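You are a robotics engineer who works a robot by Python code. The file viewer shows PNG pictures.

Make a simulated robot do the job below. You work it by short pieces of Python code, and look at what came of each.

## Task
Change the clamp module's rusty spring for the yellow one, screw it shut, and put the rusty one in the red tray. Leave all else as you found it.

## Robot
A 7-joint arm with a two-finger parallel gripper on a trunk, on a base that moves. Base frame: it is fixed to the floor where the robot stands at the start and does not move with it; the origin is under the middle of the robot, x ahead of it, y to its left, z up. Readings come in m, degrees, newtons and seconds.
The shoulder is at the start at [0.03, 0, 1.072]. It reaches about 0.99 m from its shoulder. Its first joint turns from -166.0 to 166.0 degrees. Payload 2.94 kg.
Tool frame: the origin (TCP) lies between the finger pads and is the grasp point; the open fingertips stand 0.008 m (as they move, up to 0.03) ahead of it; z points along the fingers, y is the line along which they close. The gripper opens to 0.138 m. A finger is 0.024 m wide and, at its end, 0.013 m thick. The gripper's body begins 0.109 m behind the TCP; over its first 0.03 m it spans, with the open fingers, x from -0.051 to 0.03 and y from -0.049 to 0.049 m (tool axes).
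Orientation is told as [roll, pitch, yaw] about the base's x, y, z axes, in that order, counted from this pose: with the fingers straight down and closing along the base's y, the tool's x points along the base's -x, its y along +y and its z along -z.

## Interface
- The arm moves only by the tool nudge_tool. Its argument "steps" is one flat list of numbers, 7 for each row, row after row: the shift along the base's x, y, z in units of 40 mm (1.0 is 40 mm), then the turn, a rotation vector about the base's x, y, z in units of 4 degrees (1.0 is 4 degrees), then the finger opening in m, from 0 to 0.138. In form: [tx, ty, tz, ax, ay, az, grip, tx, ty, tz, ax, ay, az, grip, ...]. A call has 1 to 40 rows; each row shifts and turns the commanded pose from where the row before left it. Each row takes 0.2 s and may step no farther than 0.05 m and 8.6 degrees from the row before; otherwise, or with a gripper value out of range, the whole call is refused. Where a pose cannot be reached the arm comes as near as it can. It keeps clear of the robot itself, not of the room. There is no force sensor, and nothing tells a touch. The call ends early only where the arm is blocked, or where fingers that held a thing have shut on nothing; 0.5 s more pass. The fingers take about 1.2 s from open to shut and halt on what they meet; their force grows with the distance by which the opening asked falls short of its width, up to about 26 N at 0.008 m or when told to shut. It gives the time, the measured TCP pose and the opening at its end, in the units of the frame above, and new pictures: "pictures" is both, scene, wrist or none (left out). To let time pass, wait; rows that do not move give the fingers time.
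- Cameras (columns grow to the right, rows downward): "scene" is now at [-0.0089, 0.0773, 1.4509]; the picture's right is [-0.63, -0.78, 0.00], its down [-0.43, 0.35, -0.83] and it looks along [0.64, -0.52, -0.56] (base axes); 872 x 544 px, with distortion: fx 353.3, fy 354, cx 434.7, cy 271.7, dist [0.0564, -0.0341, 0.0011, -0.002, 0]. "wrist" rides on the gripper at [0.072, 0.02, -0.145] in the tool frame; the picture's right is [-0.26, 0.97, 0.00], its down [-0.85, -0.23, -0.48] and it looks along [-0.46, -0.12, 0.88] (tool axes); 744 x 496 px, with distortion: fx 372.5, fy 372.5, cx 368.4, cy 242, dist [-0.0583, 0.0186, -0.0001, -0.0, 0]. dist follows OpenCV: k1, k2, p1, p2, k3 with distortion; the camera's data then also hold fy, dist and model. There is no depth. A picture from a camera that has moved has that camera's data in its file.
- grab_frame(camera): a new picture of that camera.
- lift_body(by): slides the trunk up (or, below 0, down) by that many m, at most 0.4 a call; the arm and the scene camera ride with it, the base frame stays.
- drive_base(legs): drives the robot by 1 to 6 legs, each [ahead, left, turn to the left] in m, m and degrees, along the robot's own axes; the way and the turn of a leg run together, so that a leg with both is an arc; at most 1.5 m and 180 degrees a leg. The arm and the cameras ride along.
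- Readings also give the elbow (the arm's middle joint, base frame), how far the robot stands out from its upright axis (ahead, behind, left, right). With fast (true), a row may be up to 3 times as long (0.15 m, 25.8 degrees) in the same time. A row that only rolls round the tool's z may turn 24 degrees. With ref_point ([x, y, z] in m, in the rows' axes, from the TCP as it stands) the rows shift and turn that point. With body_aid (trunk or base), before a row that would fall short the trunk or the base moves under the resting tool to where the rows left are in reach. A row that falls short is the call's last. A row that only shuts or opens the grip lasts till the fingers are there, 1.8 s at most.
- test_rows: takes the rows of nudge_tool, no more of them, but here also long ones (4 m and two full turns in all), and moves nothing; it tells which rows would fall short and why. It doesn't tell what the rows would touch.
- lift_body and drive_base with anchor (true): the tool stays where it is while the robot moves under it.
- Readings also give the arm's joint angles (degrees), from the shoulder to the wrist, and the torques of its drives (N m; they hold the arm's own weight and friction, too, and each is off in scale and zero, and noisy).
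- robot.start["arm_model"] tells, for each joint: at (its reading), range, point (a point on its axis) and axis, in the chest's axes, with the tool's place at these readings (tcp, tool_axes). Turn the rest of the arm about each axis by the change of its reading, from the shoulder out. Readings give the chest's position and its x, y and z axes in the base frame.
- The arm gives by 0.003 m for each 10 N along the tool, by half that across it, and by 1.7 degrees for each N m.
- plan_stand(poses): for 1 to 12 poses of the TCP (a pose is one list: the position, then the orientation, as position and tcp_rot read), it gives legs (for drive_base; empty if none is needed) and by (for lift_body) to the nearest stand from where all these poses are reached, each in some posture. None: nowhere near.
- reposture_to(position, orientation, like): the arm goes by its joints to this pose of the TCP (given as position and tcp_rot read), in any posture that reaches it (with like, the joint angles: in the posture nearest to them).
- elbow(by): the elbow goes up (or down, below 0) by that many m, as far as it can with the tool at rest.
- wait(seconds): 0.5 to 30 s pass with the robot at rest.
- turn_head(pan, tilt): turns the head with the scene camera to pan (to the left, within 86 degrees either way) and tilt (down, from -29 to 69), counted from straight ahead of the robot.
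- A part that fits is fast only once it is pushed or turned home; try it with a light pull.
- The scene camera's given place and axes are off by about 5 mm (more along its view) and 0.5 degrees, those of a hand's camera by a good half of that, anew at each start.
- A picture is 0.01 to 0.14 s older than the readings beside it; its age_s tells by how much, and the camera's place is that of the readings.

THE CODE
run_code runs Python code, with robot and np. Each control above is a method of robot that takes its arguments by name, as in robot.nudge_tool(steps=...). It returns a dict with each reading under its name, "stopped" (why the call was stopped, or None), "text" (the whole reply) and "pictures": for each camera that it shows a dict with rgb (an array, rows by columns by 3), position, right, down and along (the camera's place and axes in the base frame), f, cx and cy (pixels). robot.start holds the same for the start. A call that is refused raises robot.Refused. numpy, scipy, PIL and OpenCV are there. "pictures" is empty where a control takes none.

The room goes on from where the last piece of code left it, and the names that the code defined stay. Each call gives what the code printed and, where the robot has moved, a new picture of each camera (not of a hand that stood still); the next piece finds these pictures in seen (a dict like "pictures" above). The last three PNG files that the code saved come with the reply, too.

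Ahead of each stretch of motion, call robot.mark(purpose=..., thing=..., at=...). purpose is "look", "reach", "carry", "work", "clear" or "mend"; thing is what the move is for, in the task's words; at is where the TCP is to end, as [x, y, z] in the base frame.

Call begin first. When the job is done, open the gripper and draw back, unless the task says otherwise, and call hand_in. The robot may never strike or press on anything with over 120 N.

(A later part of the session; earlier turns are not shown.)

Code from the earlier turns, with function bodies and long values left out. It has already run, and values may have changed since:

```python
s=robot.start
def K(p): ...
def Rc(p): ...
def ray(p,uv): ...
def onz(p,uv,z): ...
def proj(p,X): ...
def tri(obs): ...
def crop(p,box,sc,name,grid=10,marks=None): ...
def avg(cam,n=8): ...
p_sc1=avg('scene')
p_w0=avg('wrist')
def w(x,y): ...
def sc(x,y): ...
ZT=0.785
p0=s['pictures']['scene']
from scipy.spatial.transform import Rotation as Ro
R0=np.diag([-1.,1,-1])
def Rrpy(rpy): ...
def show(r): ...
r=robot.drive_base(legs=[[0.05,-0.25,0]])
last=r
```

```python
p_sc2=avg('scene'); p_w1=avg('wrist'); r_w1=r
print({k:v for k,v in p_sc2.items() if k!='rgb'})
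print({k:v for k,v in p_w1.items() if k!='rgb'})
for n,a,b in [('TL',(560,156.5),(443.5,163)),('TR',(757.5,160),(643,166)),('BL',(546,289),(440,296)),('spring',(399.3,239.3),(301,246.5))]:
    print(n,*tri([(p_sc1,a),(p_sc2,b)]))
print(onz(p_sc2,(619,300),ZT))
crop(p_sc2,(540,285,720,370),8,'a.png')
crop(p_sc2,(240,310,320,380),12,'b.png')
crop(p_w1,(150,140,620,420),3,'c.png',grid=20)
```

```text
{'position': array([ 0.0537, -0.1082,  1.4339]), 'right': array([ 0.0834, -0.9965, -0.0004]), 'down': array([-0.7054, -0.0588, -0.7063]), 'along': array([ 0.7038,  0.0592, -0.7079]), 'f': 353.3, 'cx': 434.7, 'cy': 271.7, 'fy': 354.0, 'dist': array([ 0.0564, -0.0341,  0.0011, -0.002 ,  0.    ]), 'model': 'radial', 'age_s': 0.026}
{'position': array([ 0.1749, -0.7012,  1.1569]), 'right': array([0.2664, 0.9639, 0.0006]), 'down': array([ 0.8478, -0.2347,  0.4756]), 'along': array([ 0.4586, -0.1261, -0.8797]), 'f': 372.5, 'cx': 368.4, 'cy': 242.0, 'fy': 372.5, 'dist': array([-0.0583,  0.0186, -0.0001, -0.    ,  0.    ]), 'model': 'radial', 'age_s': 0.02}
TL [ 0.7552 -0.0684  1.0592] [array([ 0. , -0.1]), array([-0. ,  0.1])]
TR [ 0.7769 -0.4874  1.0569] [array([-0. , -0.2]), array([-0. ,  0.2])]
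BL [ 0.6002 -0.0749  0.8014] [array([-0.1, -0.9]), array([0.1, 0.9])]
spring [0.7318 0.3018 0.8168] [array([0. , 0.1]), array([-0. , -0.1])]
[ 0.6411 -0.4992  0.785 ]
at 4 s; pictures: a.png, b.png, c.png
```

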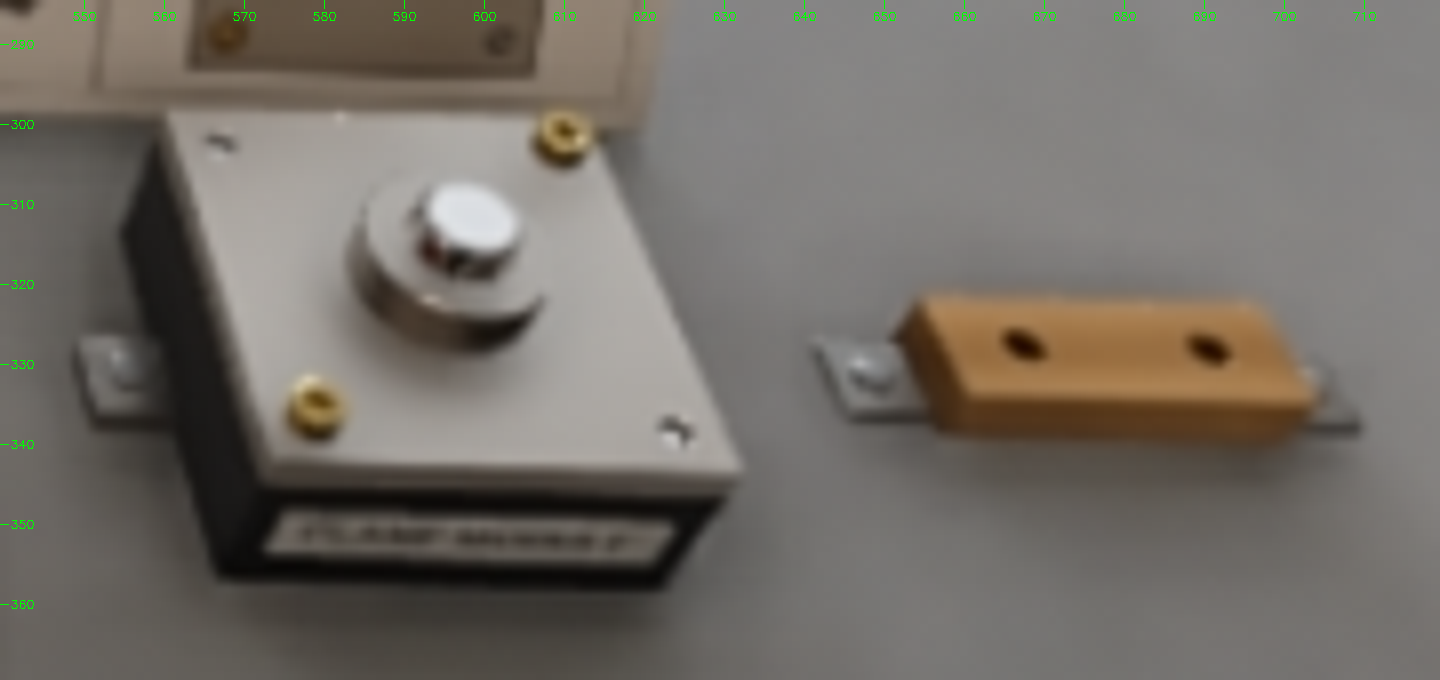

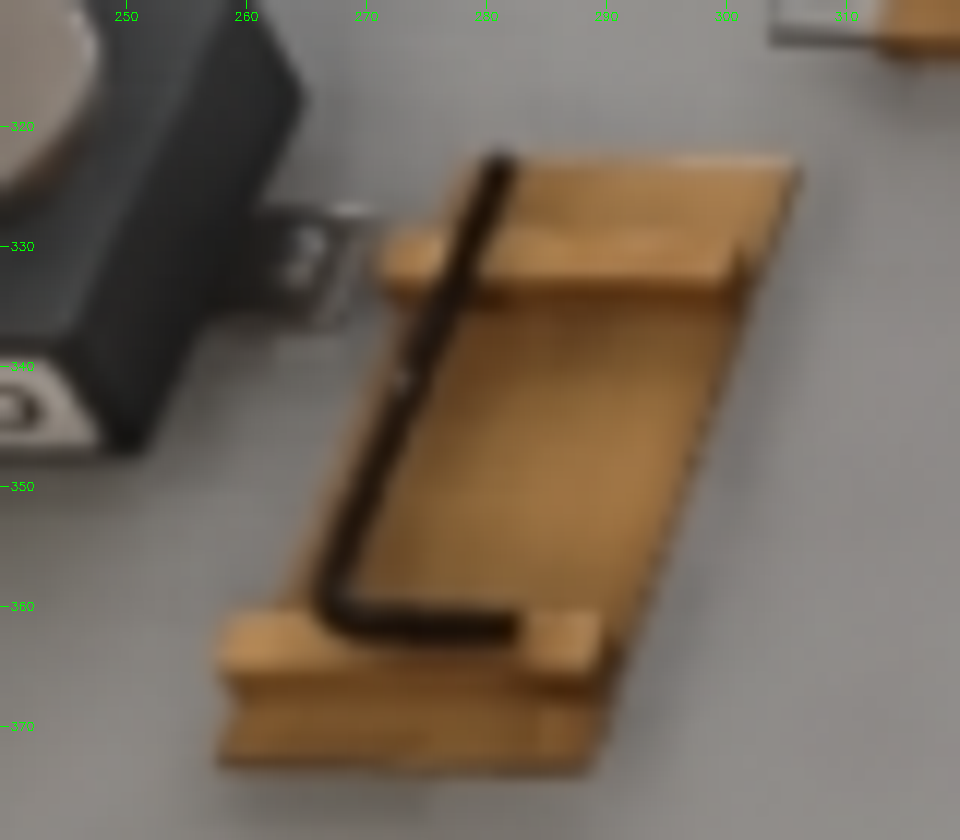

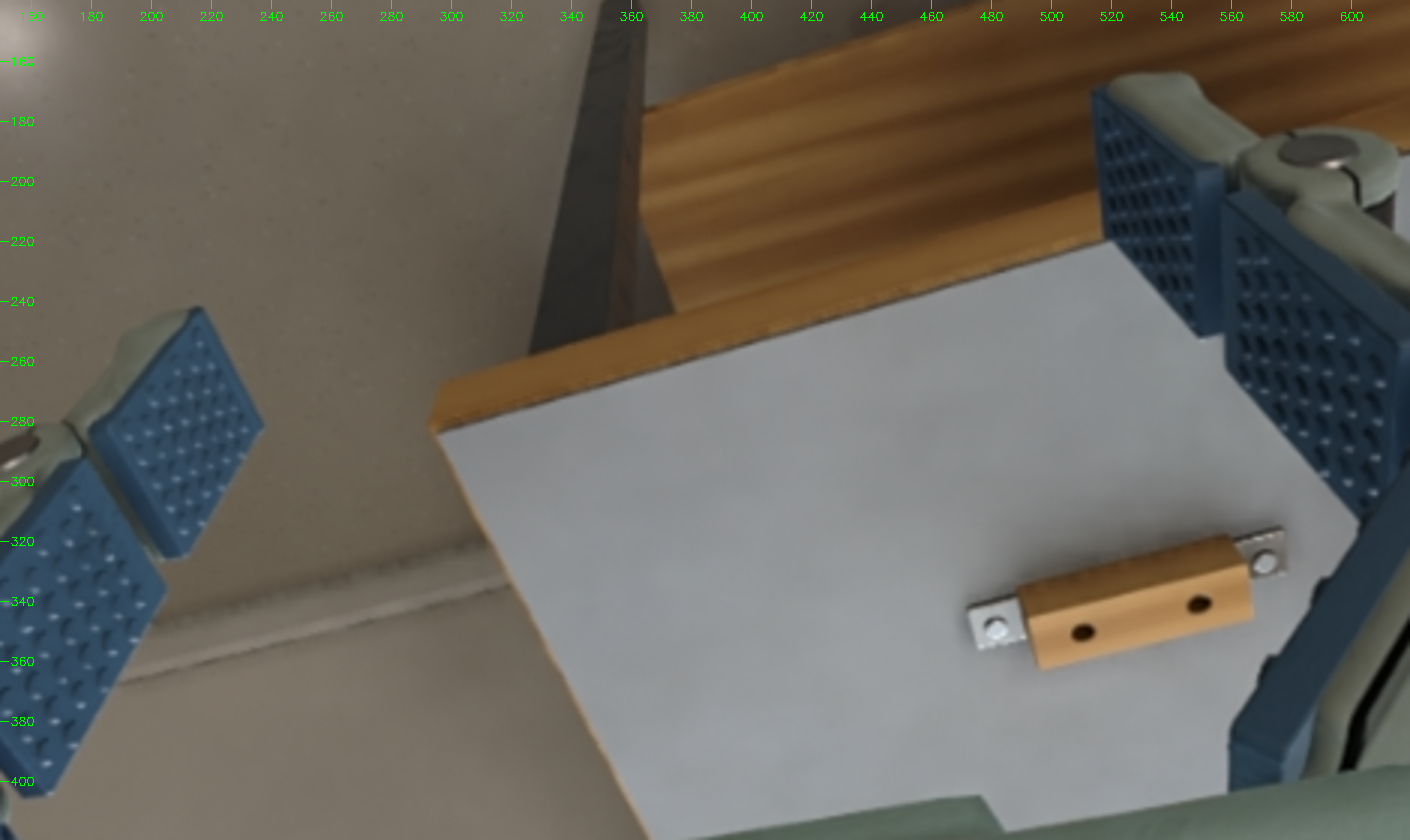

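```python
def pose(r): return np.array(r['position'],float),Rrpy(r['tcp_rot'])
def camtool(p,r):
    t,R=pose(r); return R.T@(p['position']-t), Rc(p)@R
print(camtool(p_w0,s),camtool(p_w1,r_w1))
a=np.array([-0.072,-0.02,0.0]); a/=np.linalg.norm(a)
th=np.radians(28.4); al=a*np.sin(th)+np.array([0,0,np.cos(th)]); rt=np.array([a[1],-a[0],0]); dn=np.cross(al,rt)
print(rt,dn,al)
CT=dict(position=np.array([0.072,0.02,-0.145]),right=rt,down=dn,along=al,f=372.5,fy=372.5,cx=368.4,cy=242.,dist=p_w1['dist'])
def c3(x,y): return (150+x/3-.5,140+y/3-.5)
for n,uv,y in [('L tip +x',c3(200,307),-.069),('L tip -x',c3(264,425),-.069),('L root +x',c3(108,428),-.069),('L root -x',c3(187,555),-.069),('R tip +x',c3(1092,92),.069),('R tip -x',c3(1104,232),.069),('R root +x',c3(1196,168),.069),('R root -x',c3(1200,338),.069)]:
    o,d=ray(CT,uv); print(n,o+d*(y-o[1])/d[1])
# motion helpers
cmd=dict(p=np.array(last['position'],float),R=Rrpy(last['tcp_rot']),g=0.138)
def rows_for(wps,vmax=0.04,wmax=7.5,ease=True,start=None):
    """wps: list of (p,R,g); one flowing run through them"""
    st=start or (cmd['p'],cmd['R'],cmd['g'])
    P=[st]+[(np.array(p,float),R,g) for p,R,g in wps]
    L=[]
    for a,b in zip(P[:-1],P[1:]):
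        L.append(max(np.linalg.norm(b[0]-a[0])/vmax,np.degrees(Ro.from_matrix(b[1]@a[1].T).magnitude())/wmax,1e-6))
    S=np.r_[0,np.cumsum(L)];T=S[-1]
    if ease and T>1.5:
        n=int(np.ceil(T+1)); wt=np.ones(n); wt[0]=wt[-1]=.5
    else:
        n=max(1,int(np.ceil(T))); wt=np.ones(n)
    ss=np.cumsum(wt)/wt.sum()*T
    rows=[];pp,RR=st[0],st[1]
    for x in ss:
        i=min(np.searchsorted(S,x-1e-9)-1,len(L)-1); i=max(i,0);u=min((x-S[i])/L[i],1);a,b=P[i],P[i+1]
        p=a[0]+u*(b[0]-a[0]);R=Ro.from_rotvec(u*Ro.from_matrix(b[1]@a[1].T).as_rotvec()).as_matrix()@a[1]
        rows.append([*((p-pp)/.04),*(Ro.from_matrix(R@RR.T).as_rotvec(degrees=True)/4),b[2]]);pp,RR=p,R
    return rows
def flat(rows): return [float(x) for r in rows for x in r]
LOG=[]
def run(rows,quiet=False,**kw):
    global last
    for i in range(0,len(rows),40):
        ch=rows[i:i+40]
        last=robot.nudge_tool(steps=flat(ch),**kw)
        for q in ch:
            cmd['p']=cmd['p']+np.array(q[:3])*.04;cmd['R']=Ro.from_rotvec(np.array(q[3:6])*4,degrees=True).as_matrix()@cmd['R'];cmd['g']=q[6]
        if last['stopped']: print(last['text']); break
    t,R=pose(last)
    LOG.append((cmd['p'].copy(),cmd['R'].copy(),{k:v for k,v in last.items() if k!='pictures'}))
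    if not quiet:
        show(last);print(' meas-cmd mm',((t-cmd['p'])*1e3).round(1),'deg',Ro.from_matrix(R@cmd['R'].T).as_rotvec(degrees=True).round(2))
    return last
def Y(y): return Rrpy([0,0,y])
rows=rows_for([([0.50,-0.44,0.97],Y(0),0.06)])
print(len(rows),robot.test_rows(steps=flat(rows))['text'])
```

```text
(array([ 0.0729,  0.0205, -0.1455]), array([[-0.2617,  0.9652,  0.0015],
       [-0.8492, -0.2295, -0.4757],
       [-0.4587, -0.1257,  0.8797]])) (array([ 0.0715,  0.0204, -0.145 ]), array([[-0.2613,  0.9653,  0.0011],
       [-0.849 , -0.2294, -0.476 ],
       [-0.4593, -0.1252,  0.8795]]))
[-0.2676  0.9635  0.    ] [-0.8476 -0.2354 -0.4756] [-0.4583 -0.1273  0.8796]
L tip +x [ 0.0131 -0.069   0.0042]
L tip -x [-0.0098 -0.069   0.0046]
L root +x [ 0.0133 -0.069  -0.0286]
L root -x [-0.0086 -0.069  -0.0284]
R tip +x [0.0065 0.069  0.0149]
R tip -x [-0.0176  0.069   0.0158]
R root +x [ 0.0088  0.069  -0.0218]
R root -x [-0.0162  0.069  -0.0204]
11 every row is in reach
at 4 s; pictures: scene, wrist
```

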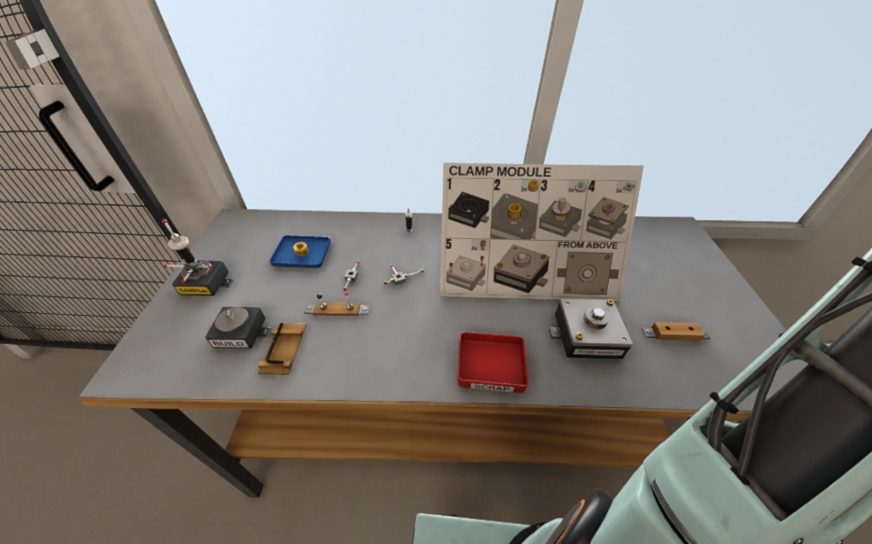

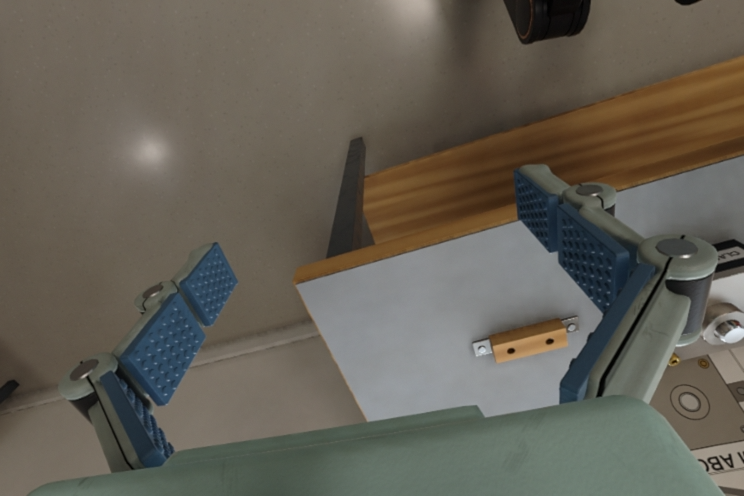

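```python
robot.mark(purpose='reach',thing='near screw of the clamp module',at=[0.487,-0.3625,0.872])
VIEWS=[]
def snap(n=6):
    p=avg('wrist',n); p['r']={k:v for k,v in last.items() if k!='pictures'}; p['cmd']=(cmd['p'].copy(),cmd['R'].copy()); VIEWS.append(p); print('view',len(VIEWS)-1); return p
run(rows_for([([0.48,-0.45,0.955],Y(-20),0.06)]))
v=snap()
crop(v,(0,0,744,496),2,'a.png',grid=50)
```

```text
t 6.9 pos [0.483, -0.4503, 0.9548] rot [-0.2, 0.2, -20.0] grip 0.0601 
 q [1.0, 20.9, -30.3, 107.1, 12.4, 55.4, -16.9] 
 tq [2.34, -14.95, -2.08, -5.72, 0.08, 0.3, 0.32] stopped None base [0.0494, -0.2506, -0.1] chest [0.0489, -0.25, 1.0717]
 meas-cmd mm [ 3.  -0.3 -0.2] deg [-0.12  0.26  0.  ]
view 0
at 7 s; pictures: scene, wrist, a.png
```

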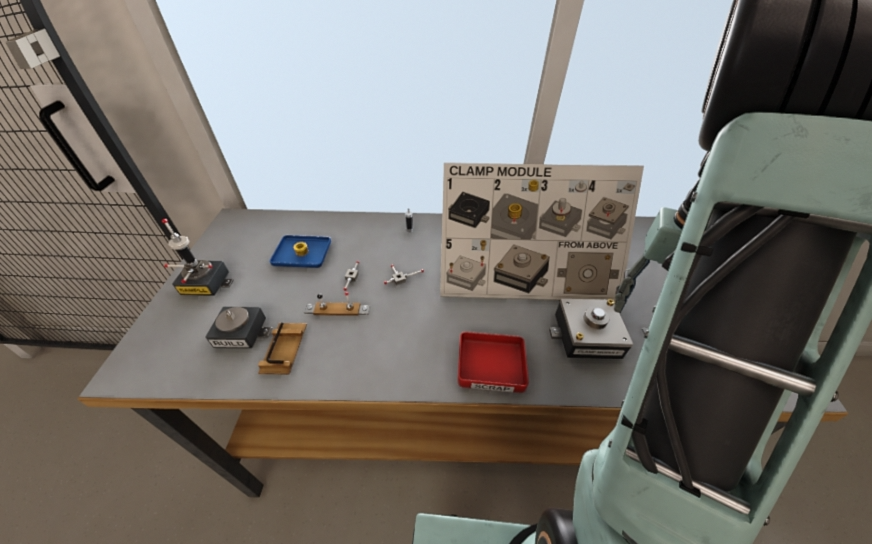

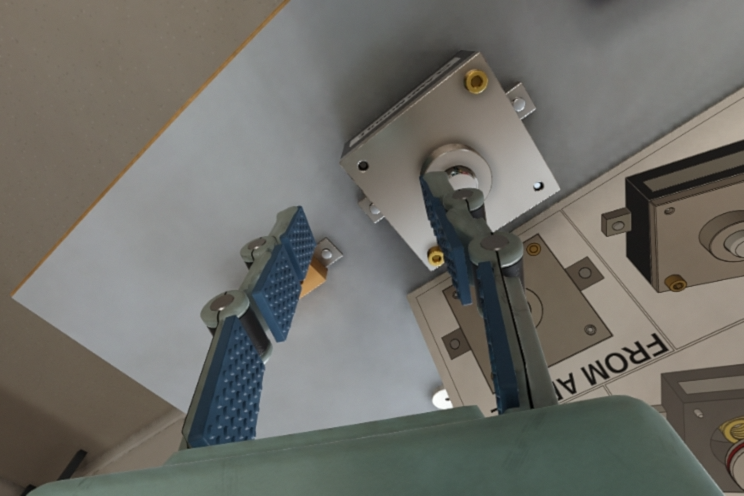

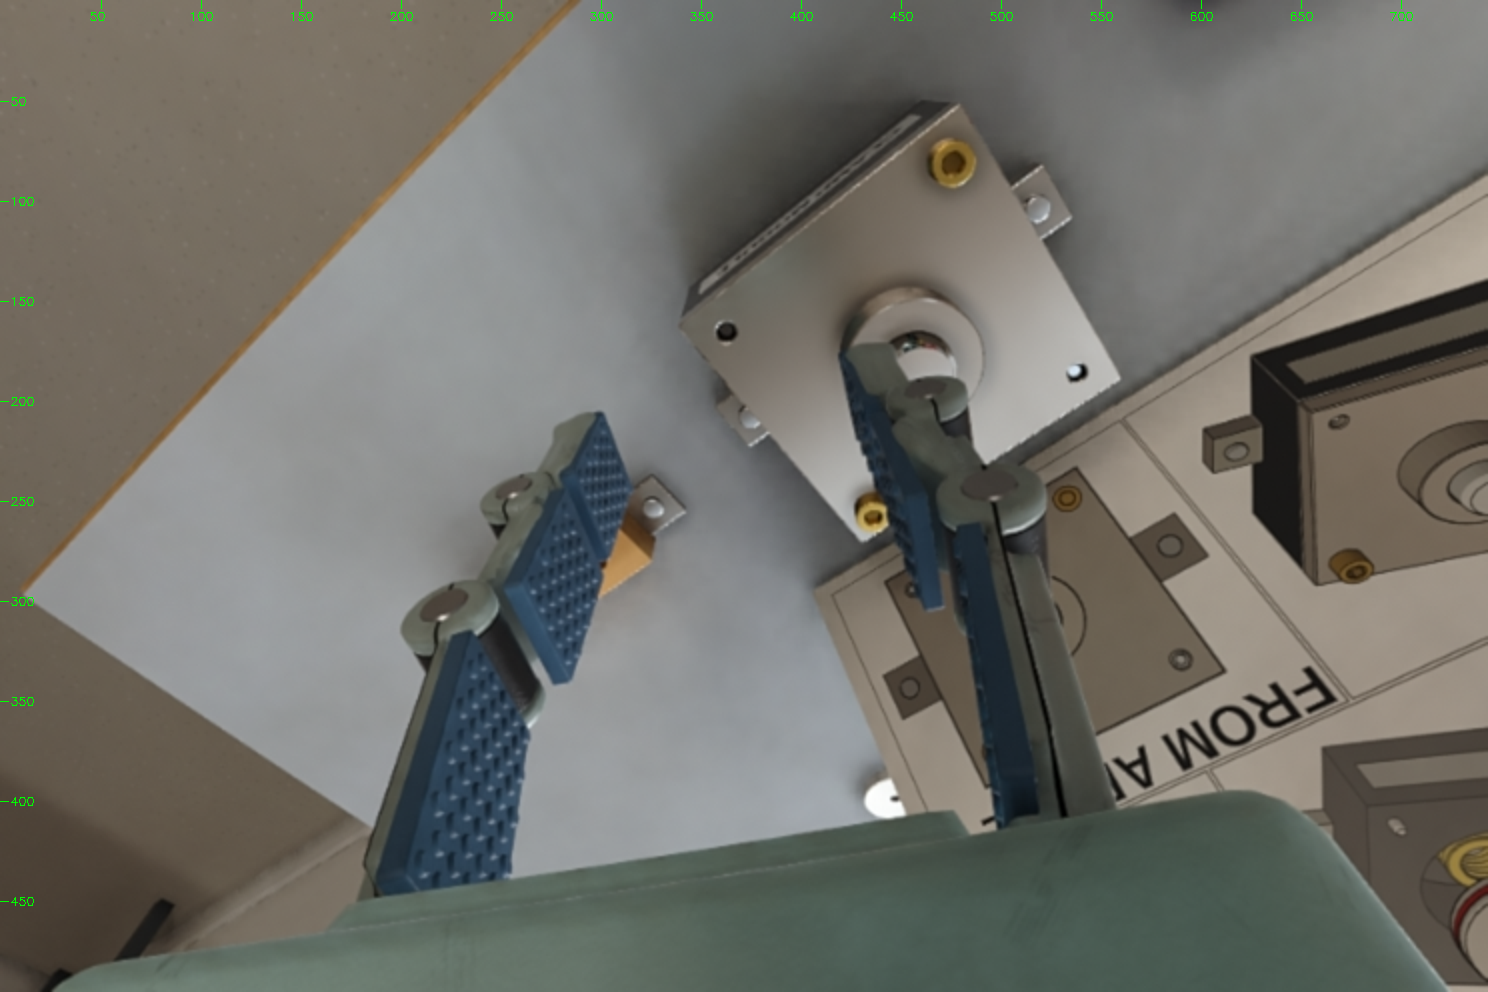

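```python
cmd['p']+=np.array([0.003,0,0])
run(rows_for([([0.487,-0.375,0.925],Y(-100),0.045)],wmax=8.4))
v=snap()
crop(v,(0,0,744,496),2,'a.png',grid=50)
```

```text
t 9.3 pos [0.483, -0.3753, 0.9248] rot [-0.4, -0.1, -99.8] grip 0.0451 
 q [-21.6, 23.6, -46.0, 114.4, 21.4, 51.0, 63.8] 
 tq [2.53, -14.04, -3.3, -4.78, 0.14, 0.15, 0.22] stopped None base [0.0494, -0.2506, -0.1] chest [0.0505, -0.25, 1.0734]
 meas-cmd mm [-4.  -0.3 -0.2] deg [-0.03  0.41  0.2 ]
view 1
at 9 s; pictures: scene, wrist, a.png
```

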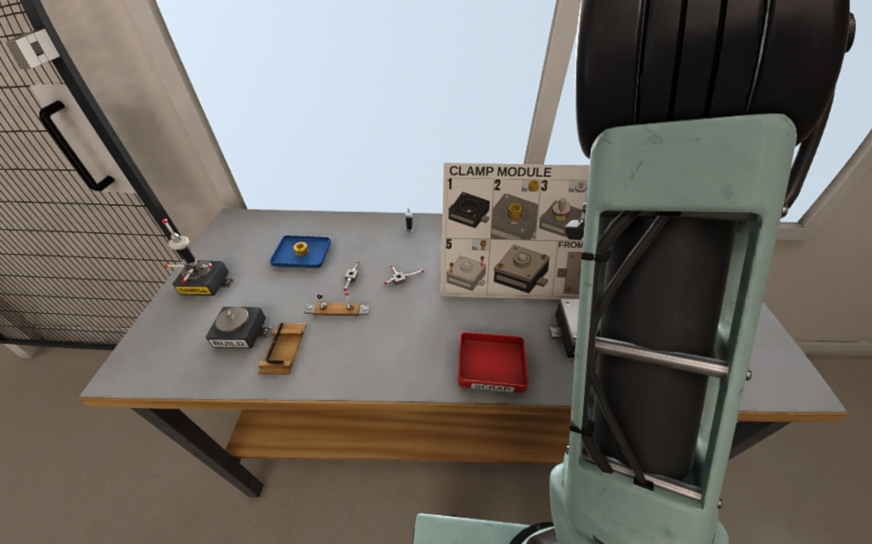

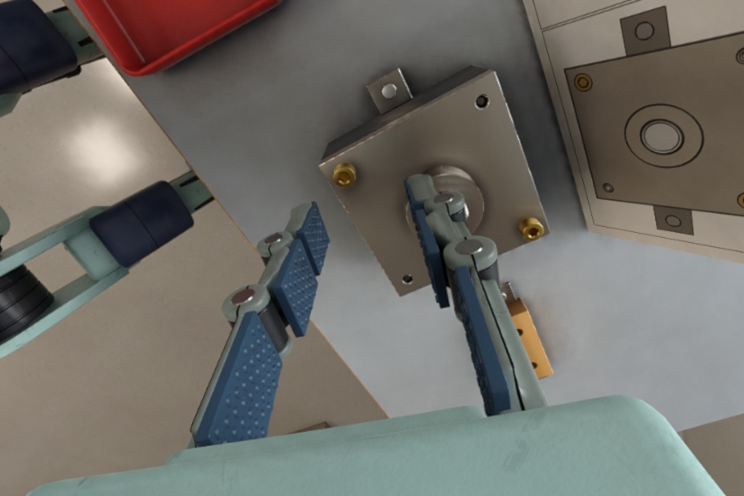

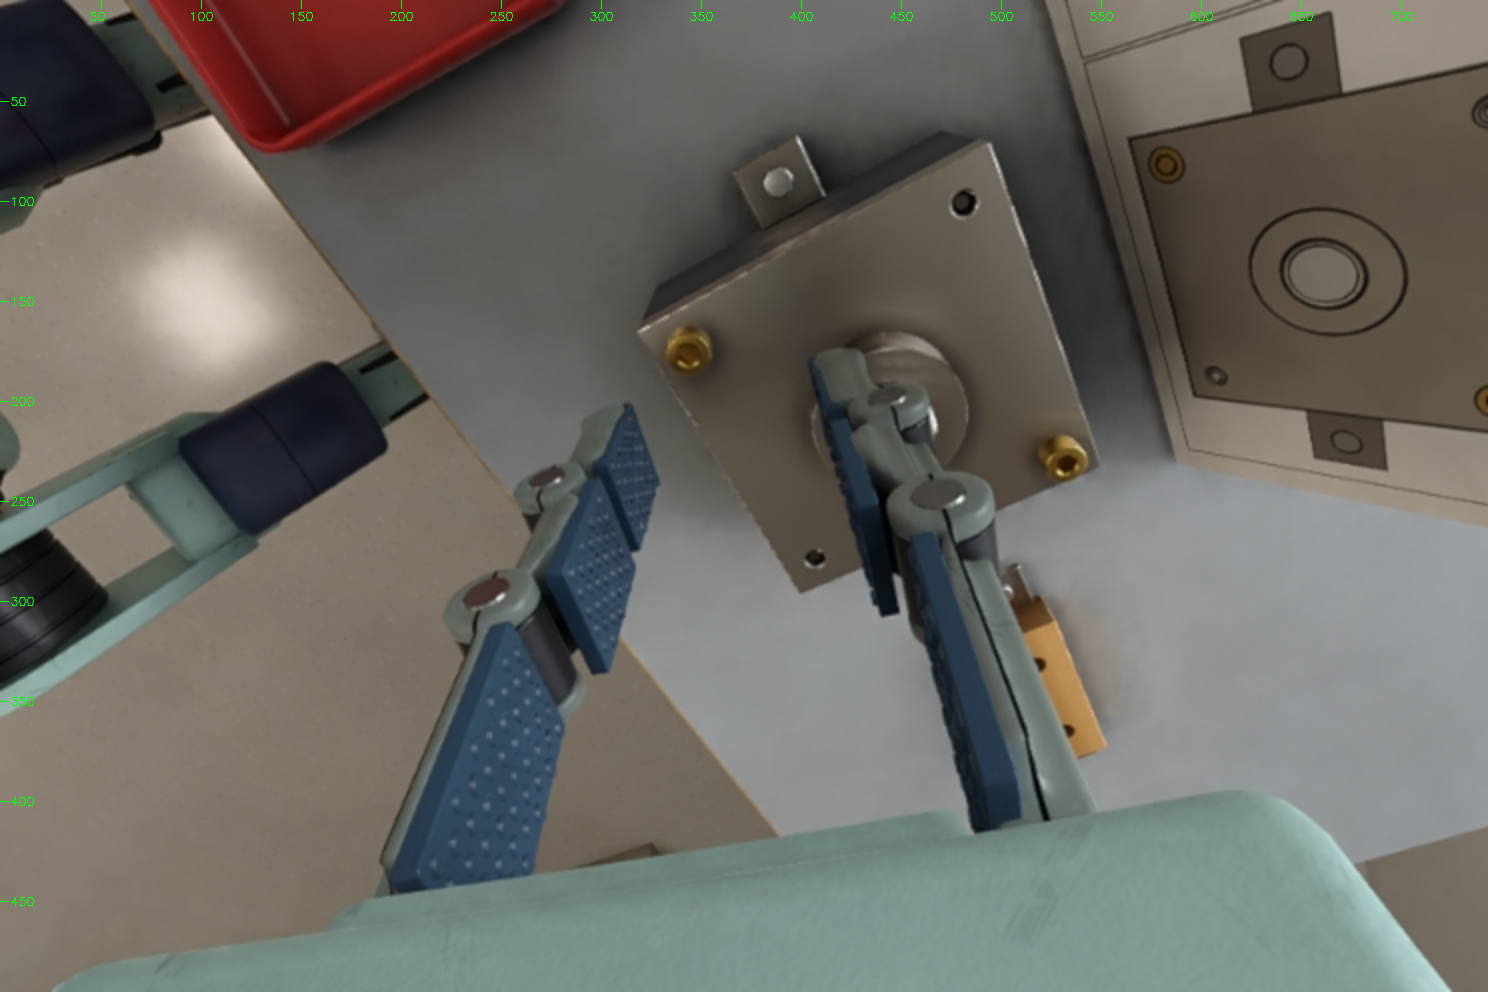

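```python
for v in VIEWS: print(v['position'],camtool(v,v['r'])[0])
r=robot.grab_frame(camera='wrist'); print(r.keys(), r['text'])
crop(VIEWS[0],(330,40,570,280),6,'a.png')
crop(VIEWS[1],(310,55,560,305),6,'b.png')
```

```text
[ 0.4241 -0.4066  1.0993] [ 0.0708  0.0204 -0.1443]
[ 0.517  -0.3068  1.0686] [ 0.073   0.0208 -0.1441]
dict_keys(['stopped', 'text', 'taken', 'pictures']) taken
at 9 s; pictures: a.png, b.png
```

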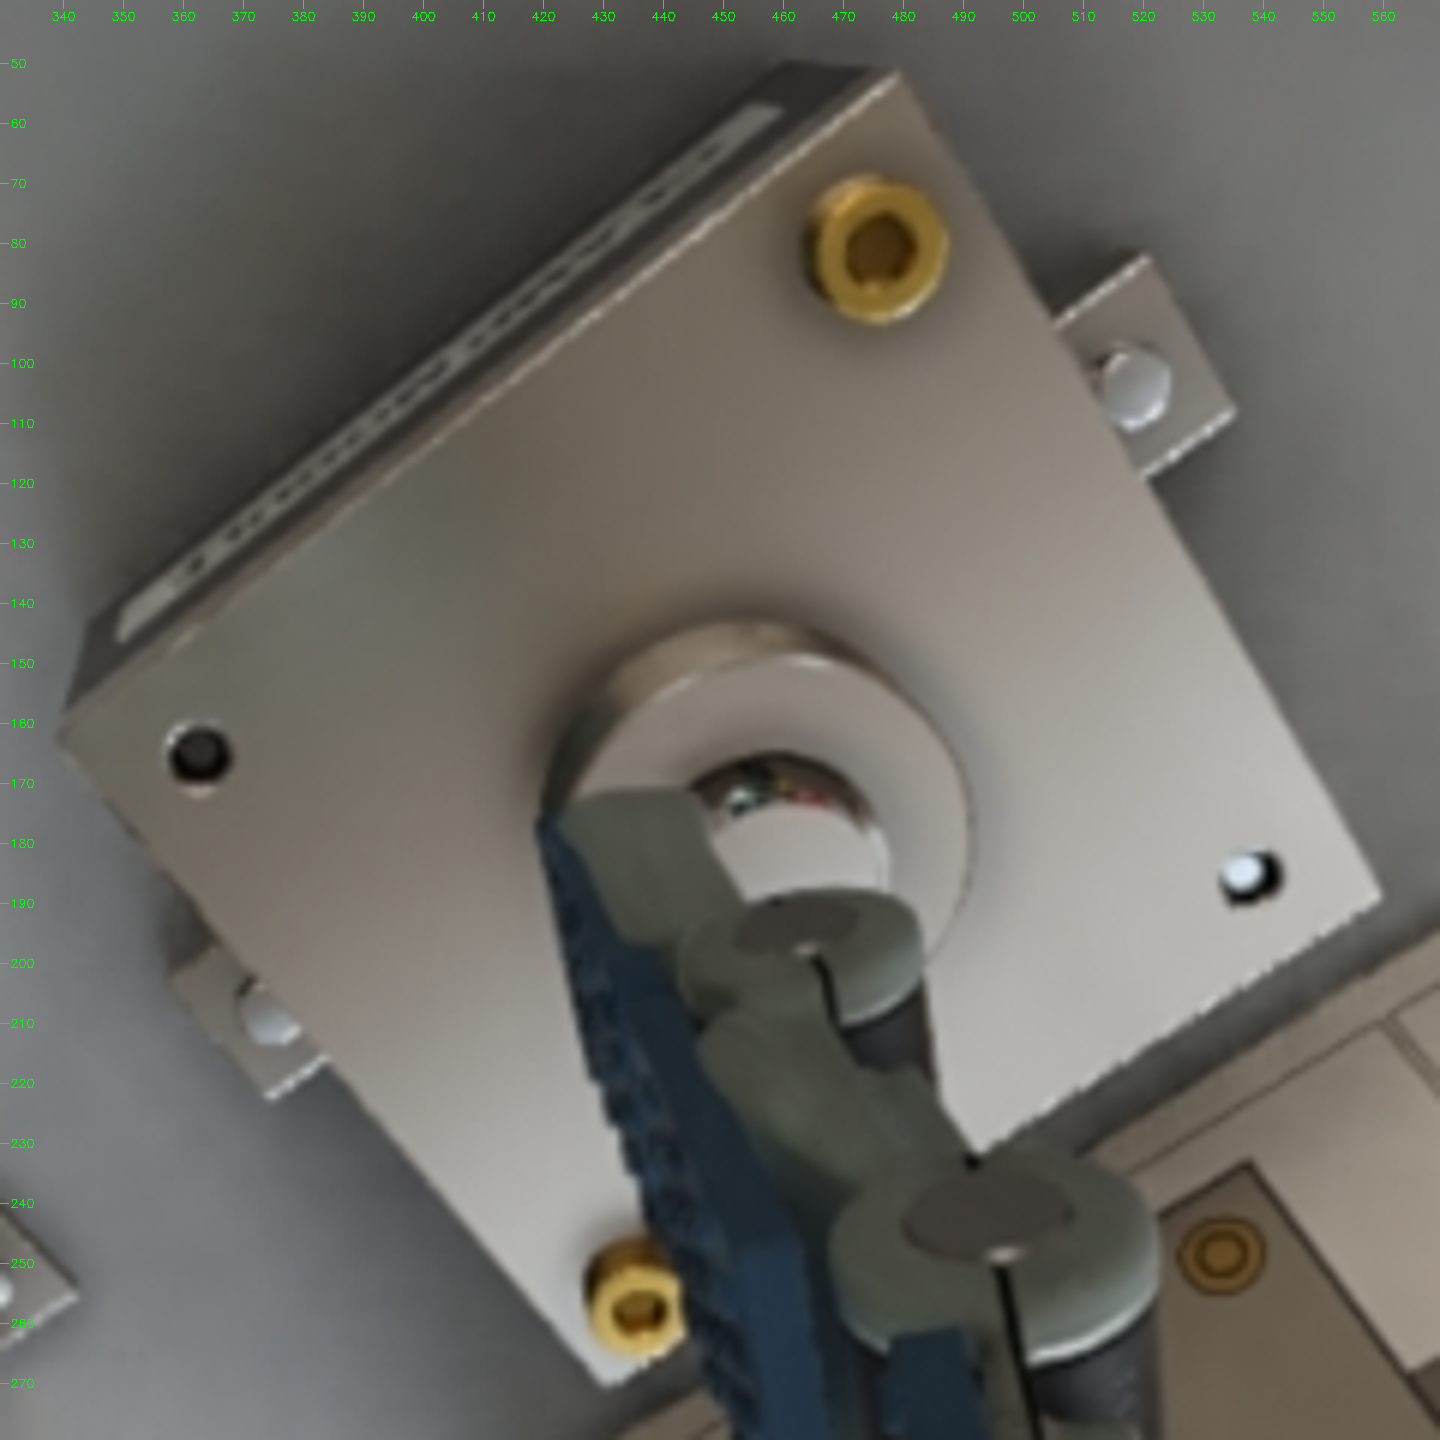

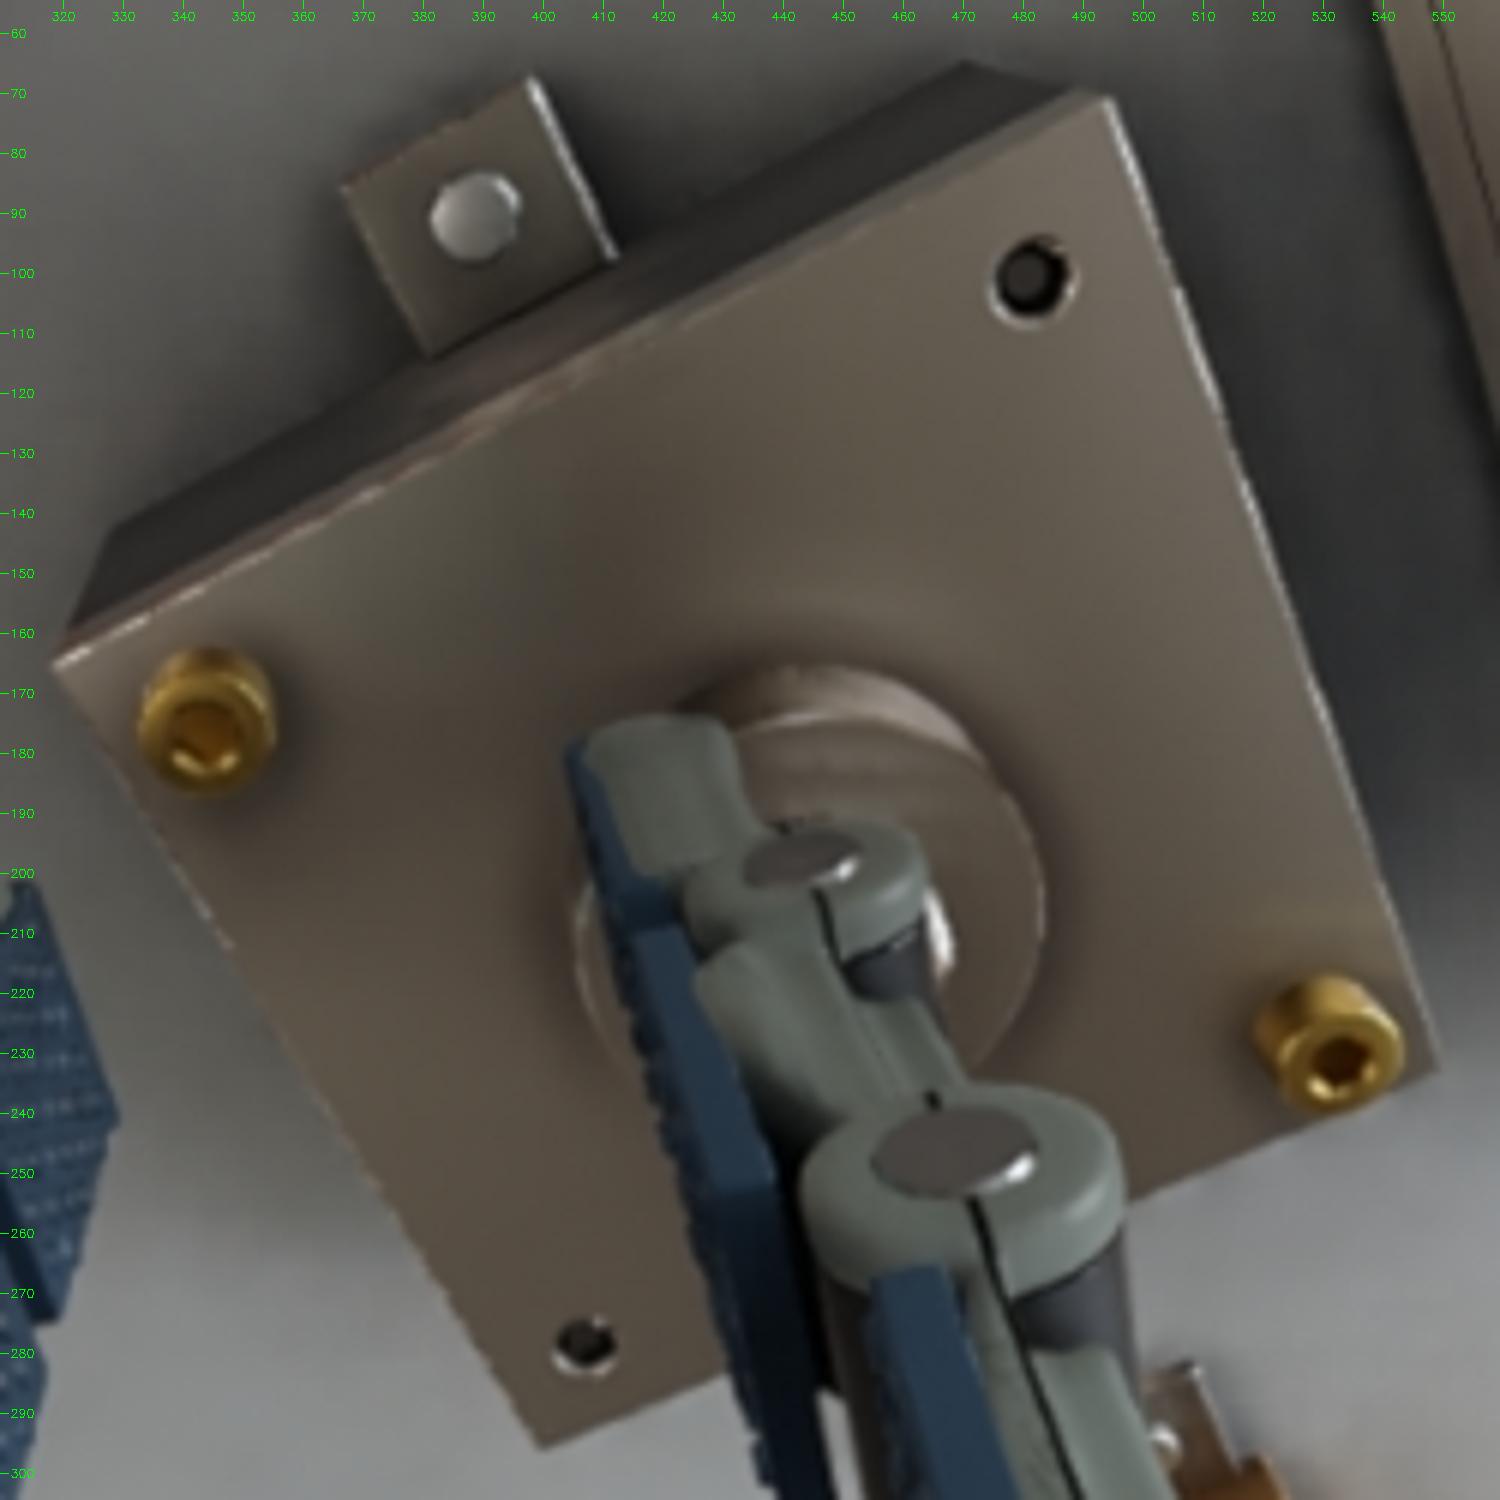

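```python
def cc(box,scl,d): return {k:(box[0]+x/scl-.5,box[1]+y/scl-.5) for k,(x,y) in d.items()}
VIEWS[0]['pts']=cc((330,40),6,dict(FL=(899,72),FR=(54,741),BR=(606,1388),BL=(1383,896),S1=(881,250),S2=(639,1311),DF=(199,757),DB=(1251,878),T1=(1137,388),TA=(1147,254),TB=(1238,413)))
VIEWS[1]['pts']=cc((310,55),6,dict(FL=(51,666),FR=(540,1451),BR=(1441,1070),BL=(1110,96),S1=(206,735),S2=(1340,1060),DF=(586,1345),DB=(1031,282),T1=(473,219),TA=(340,189),TB=(535,75)))
for k in VIEWS[0]['pts']: print(k,*tri([(v,v['pts'][k]) for v in VIEWS]))
run(rows_for([([0.487,-0.3625,0.897],Y(-180),0.03)],wmax=8.4))
v=snap()
crop(v,(0,0,744,496),2,'a.png',grid=50)
```

```text
FL [ 0.4632 -0.3544  0.8557] [array([ 1. , -3.6]), array([3.2, 1. ])]
FR [ 0.4695 -0.4638  0.8544] [array([ 0.2, -3.1]), array([2.7, 1.1])]
BR [ 0.5783 -0.4573  0.8554] [array([ 0. , -2.4]), array([2.8, 1.1])]
BL [ 0.5726 -0.348   0.8552] [array([ 0.5, -2.8]), array([3.5, 1.1])]
S1 [ 0.4753 -0.3651  0.863 ] [array([ 0.8, -3.3]), array([3., 1.])]
S2 [ 0.5668 -0.4468  0.862 ] [array([ 0. , -2.4]), array([2.7, 1. ])]
DF [ 0.4803 -0.4515  0.8549] [array([ 0.3, -3. ]), array([2.7, 1. ])]
DB [ 0.5613 -0.3601  0.8557] [array([ 0.4, -2.8]), array([3.3, 1.1])]
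T1 [ 0.517  -0.3388  0.8169] [array([ 0.7, -2.7]), array([2.8, 1. ])]
TA [ 0.5051 -0.3303  0.8128] [array([ 0.7, -2.4]), array([2.4, 0.8])]
TB [ 0.5285 -0.3287  0.8126] [array([ 0.6, -2.3]), array([2.5, 0.9])]
t 12.0 pos [0.4838, -0.3622, 0.8952] rot [0.1, -0.1, -180.0] grip 0.0302 
 q [-34.6, 34.6, -62.2, 116.6, 38.9, 52.7, 130.8] 
 tq [2.78, -13.96, -4.68, -4.41, 0.01, 0.12, 0.23] stopped None base [0.0494, -0.2506, -0.1] chest [0.0506, -0.2502, 1.073]
 meas-cmd mm [-3.2  0.3 -1.8] deg [-0.1  0.1  0. ]
view 2
at 12 s; pictures: scene, wrist, a.png
```

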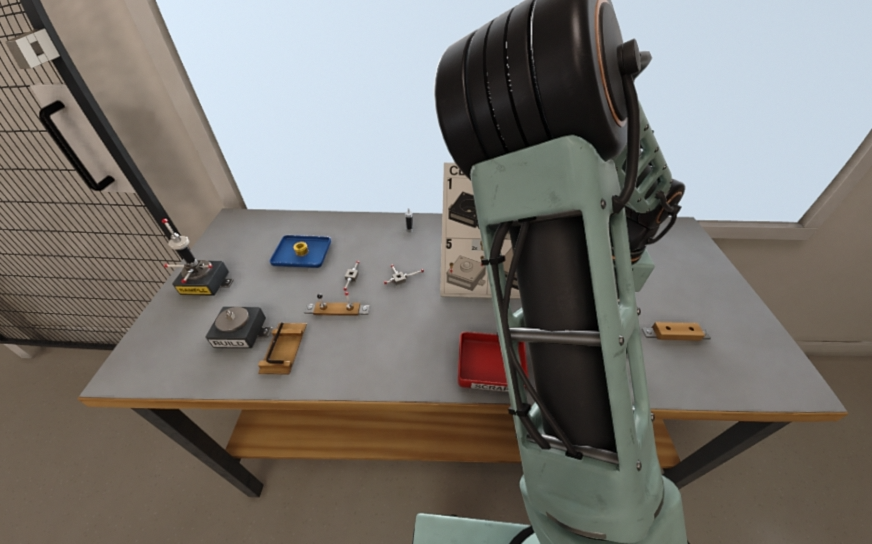

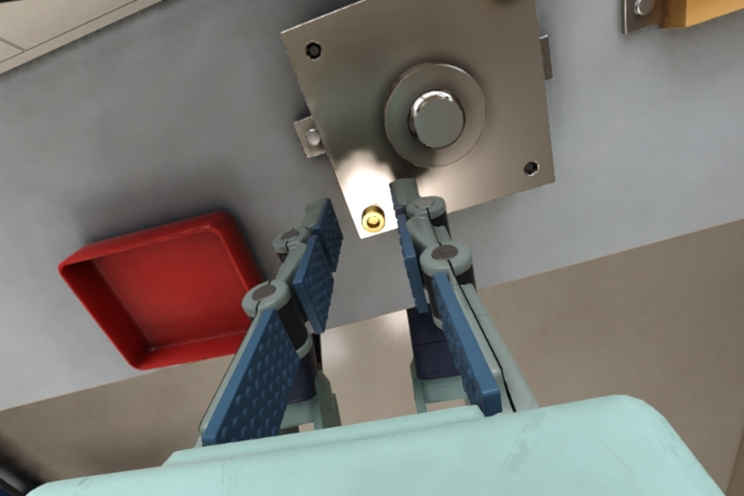

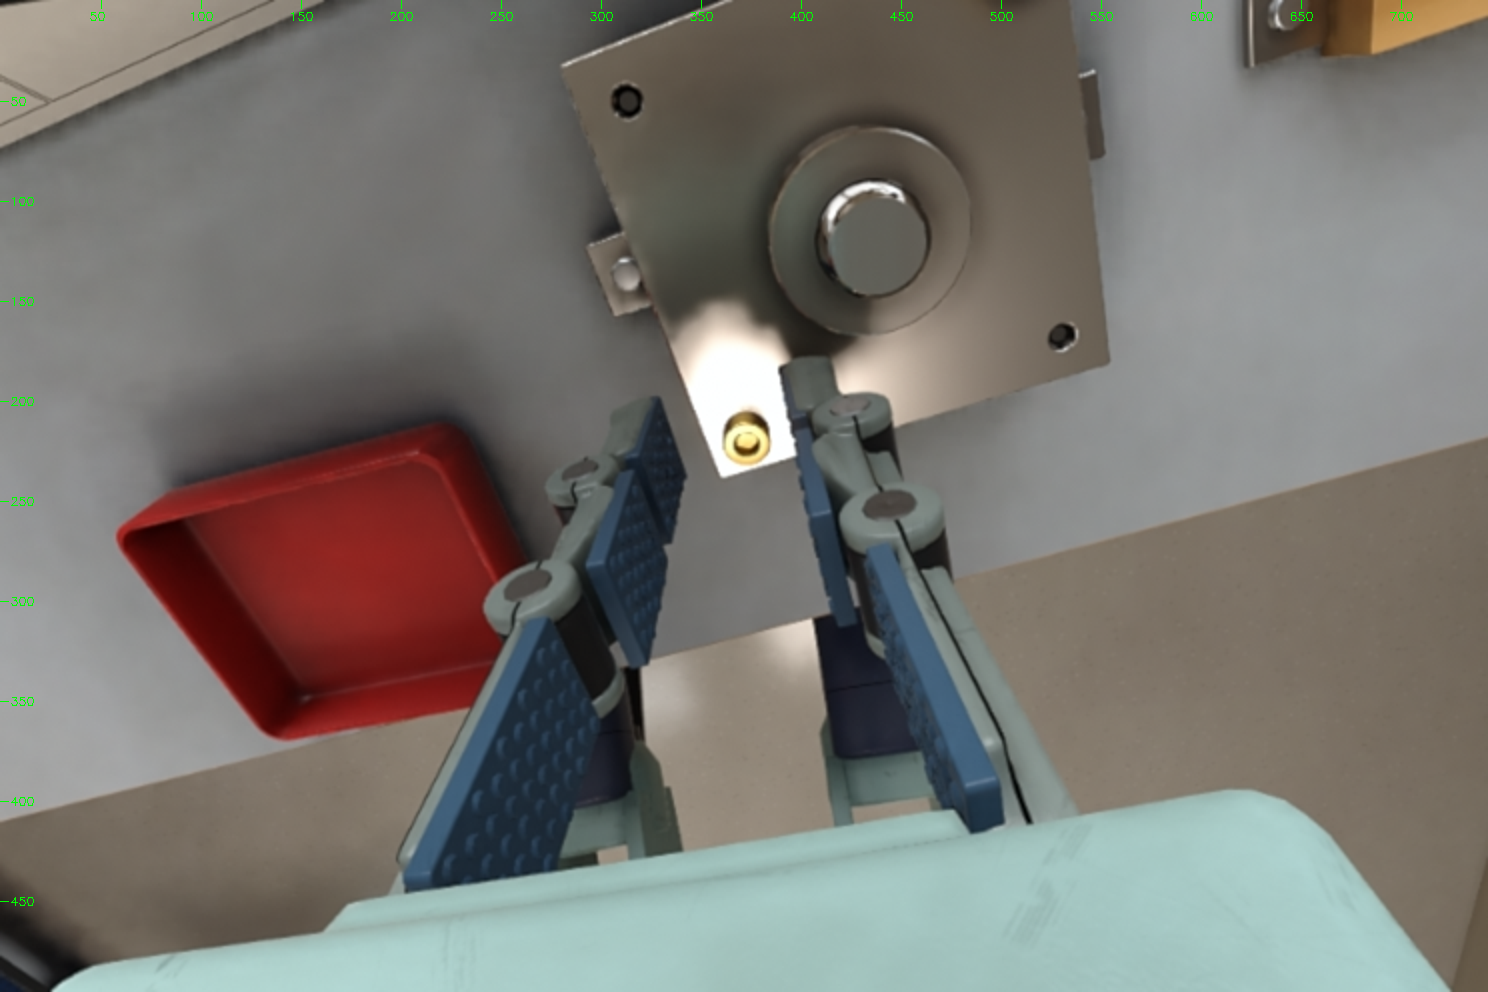

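```python
crop(VIEWS[2],(270,10,570,290),5,'a.png')
crop(VIEWS[2],(290,165,450,290),9,'b.png')
crop(VIEWS[0],(260,160,480,350),7,'c.png')
```

```text
at 12 s; pictures: a.png, b.png, c.png
```

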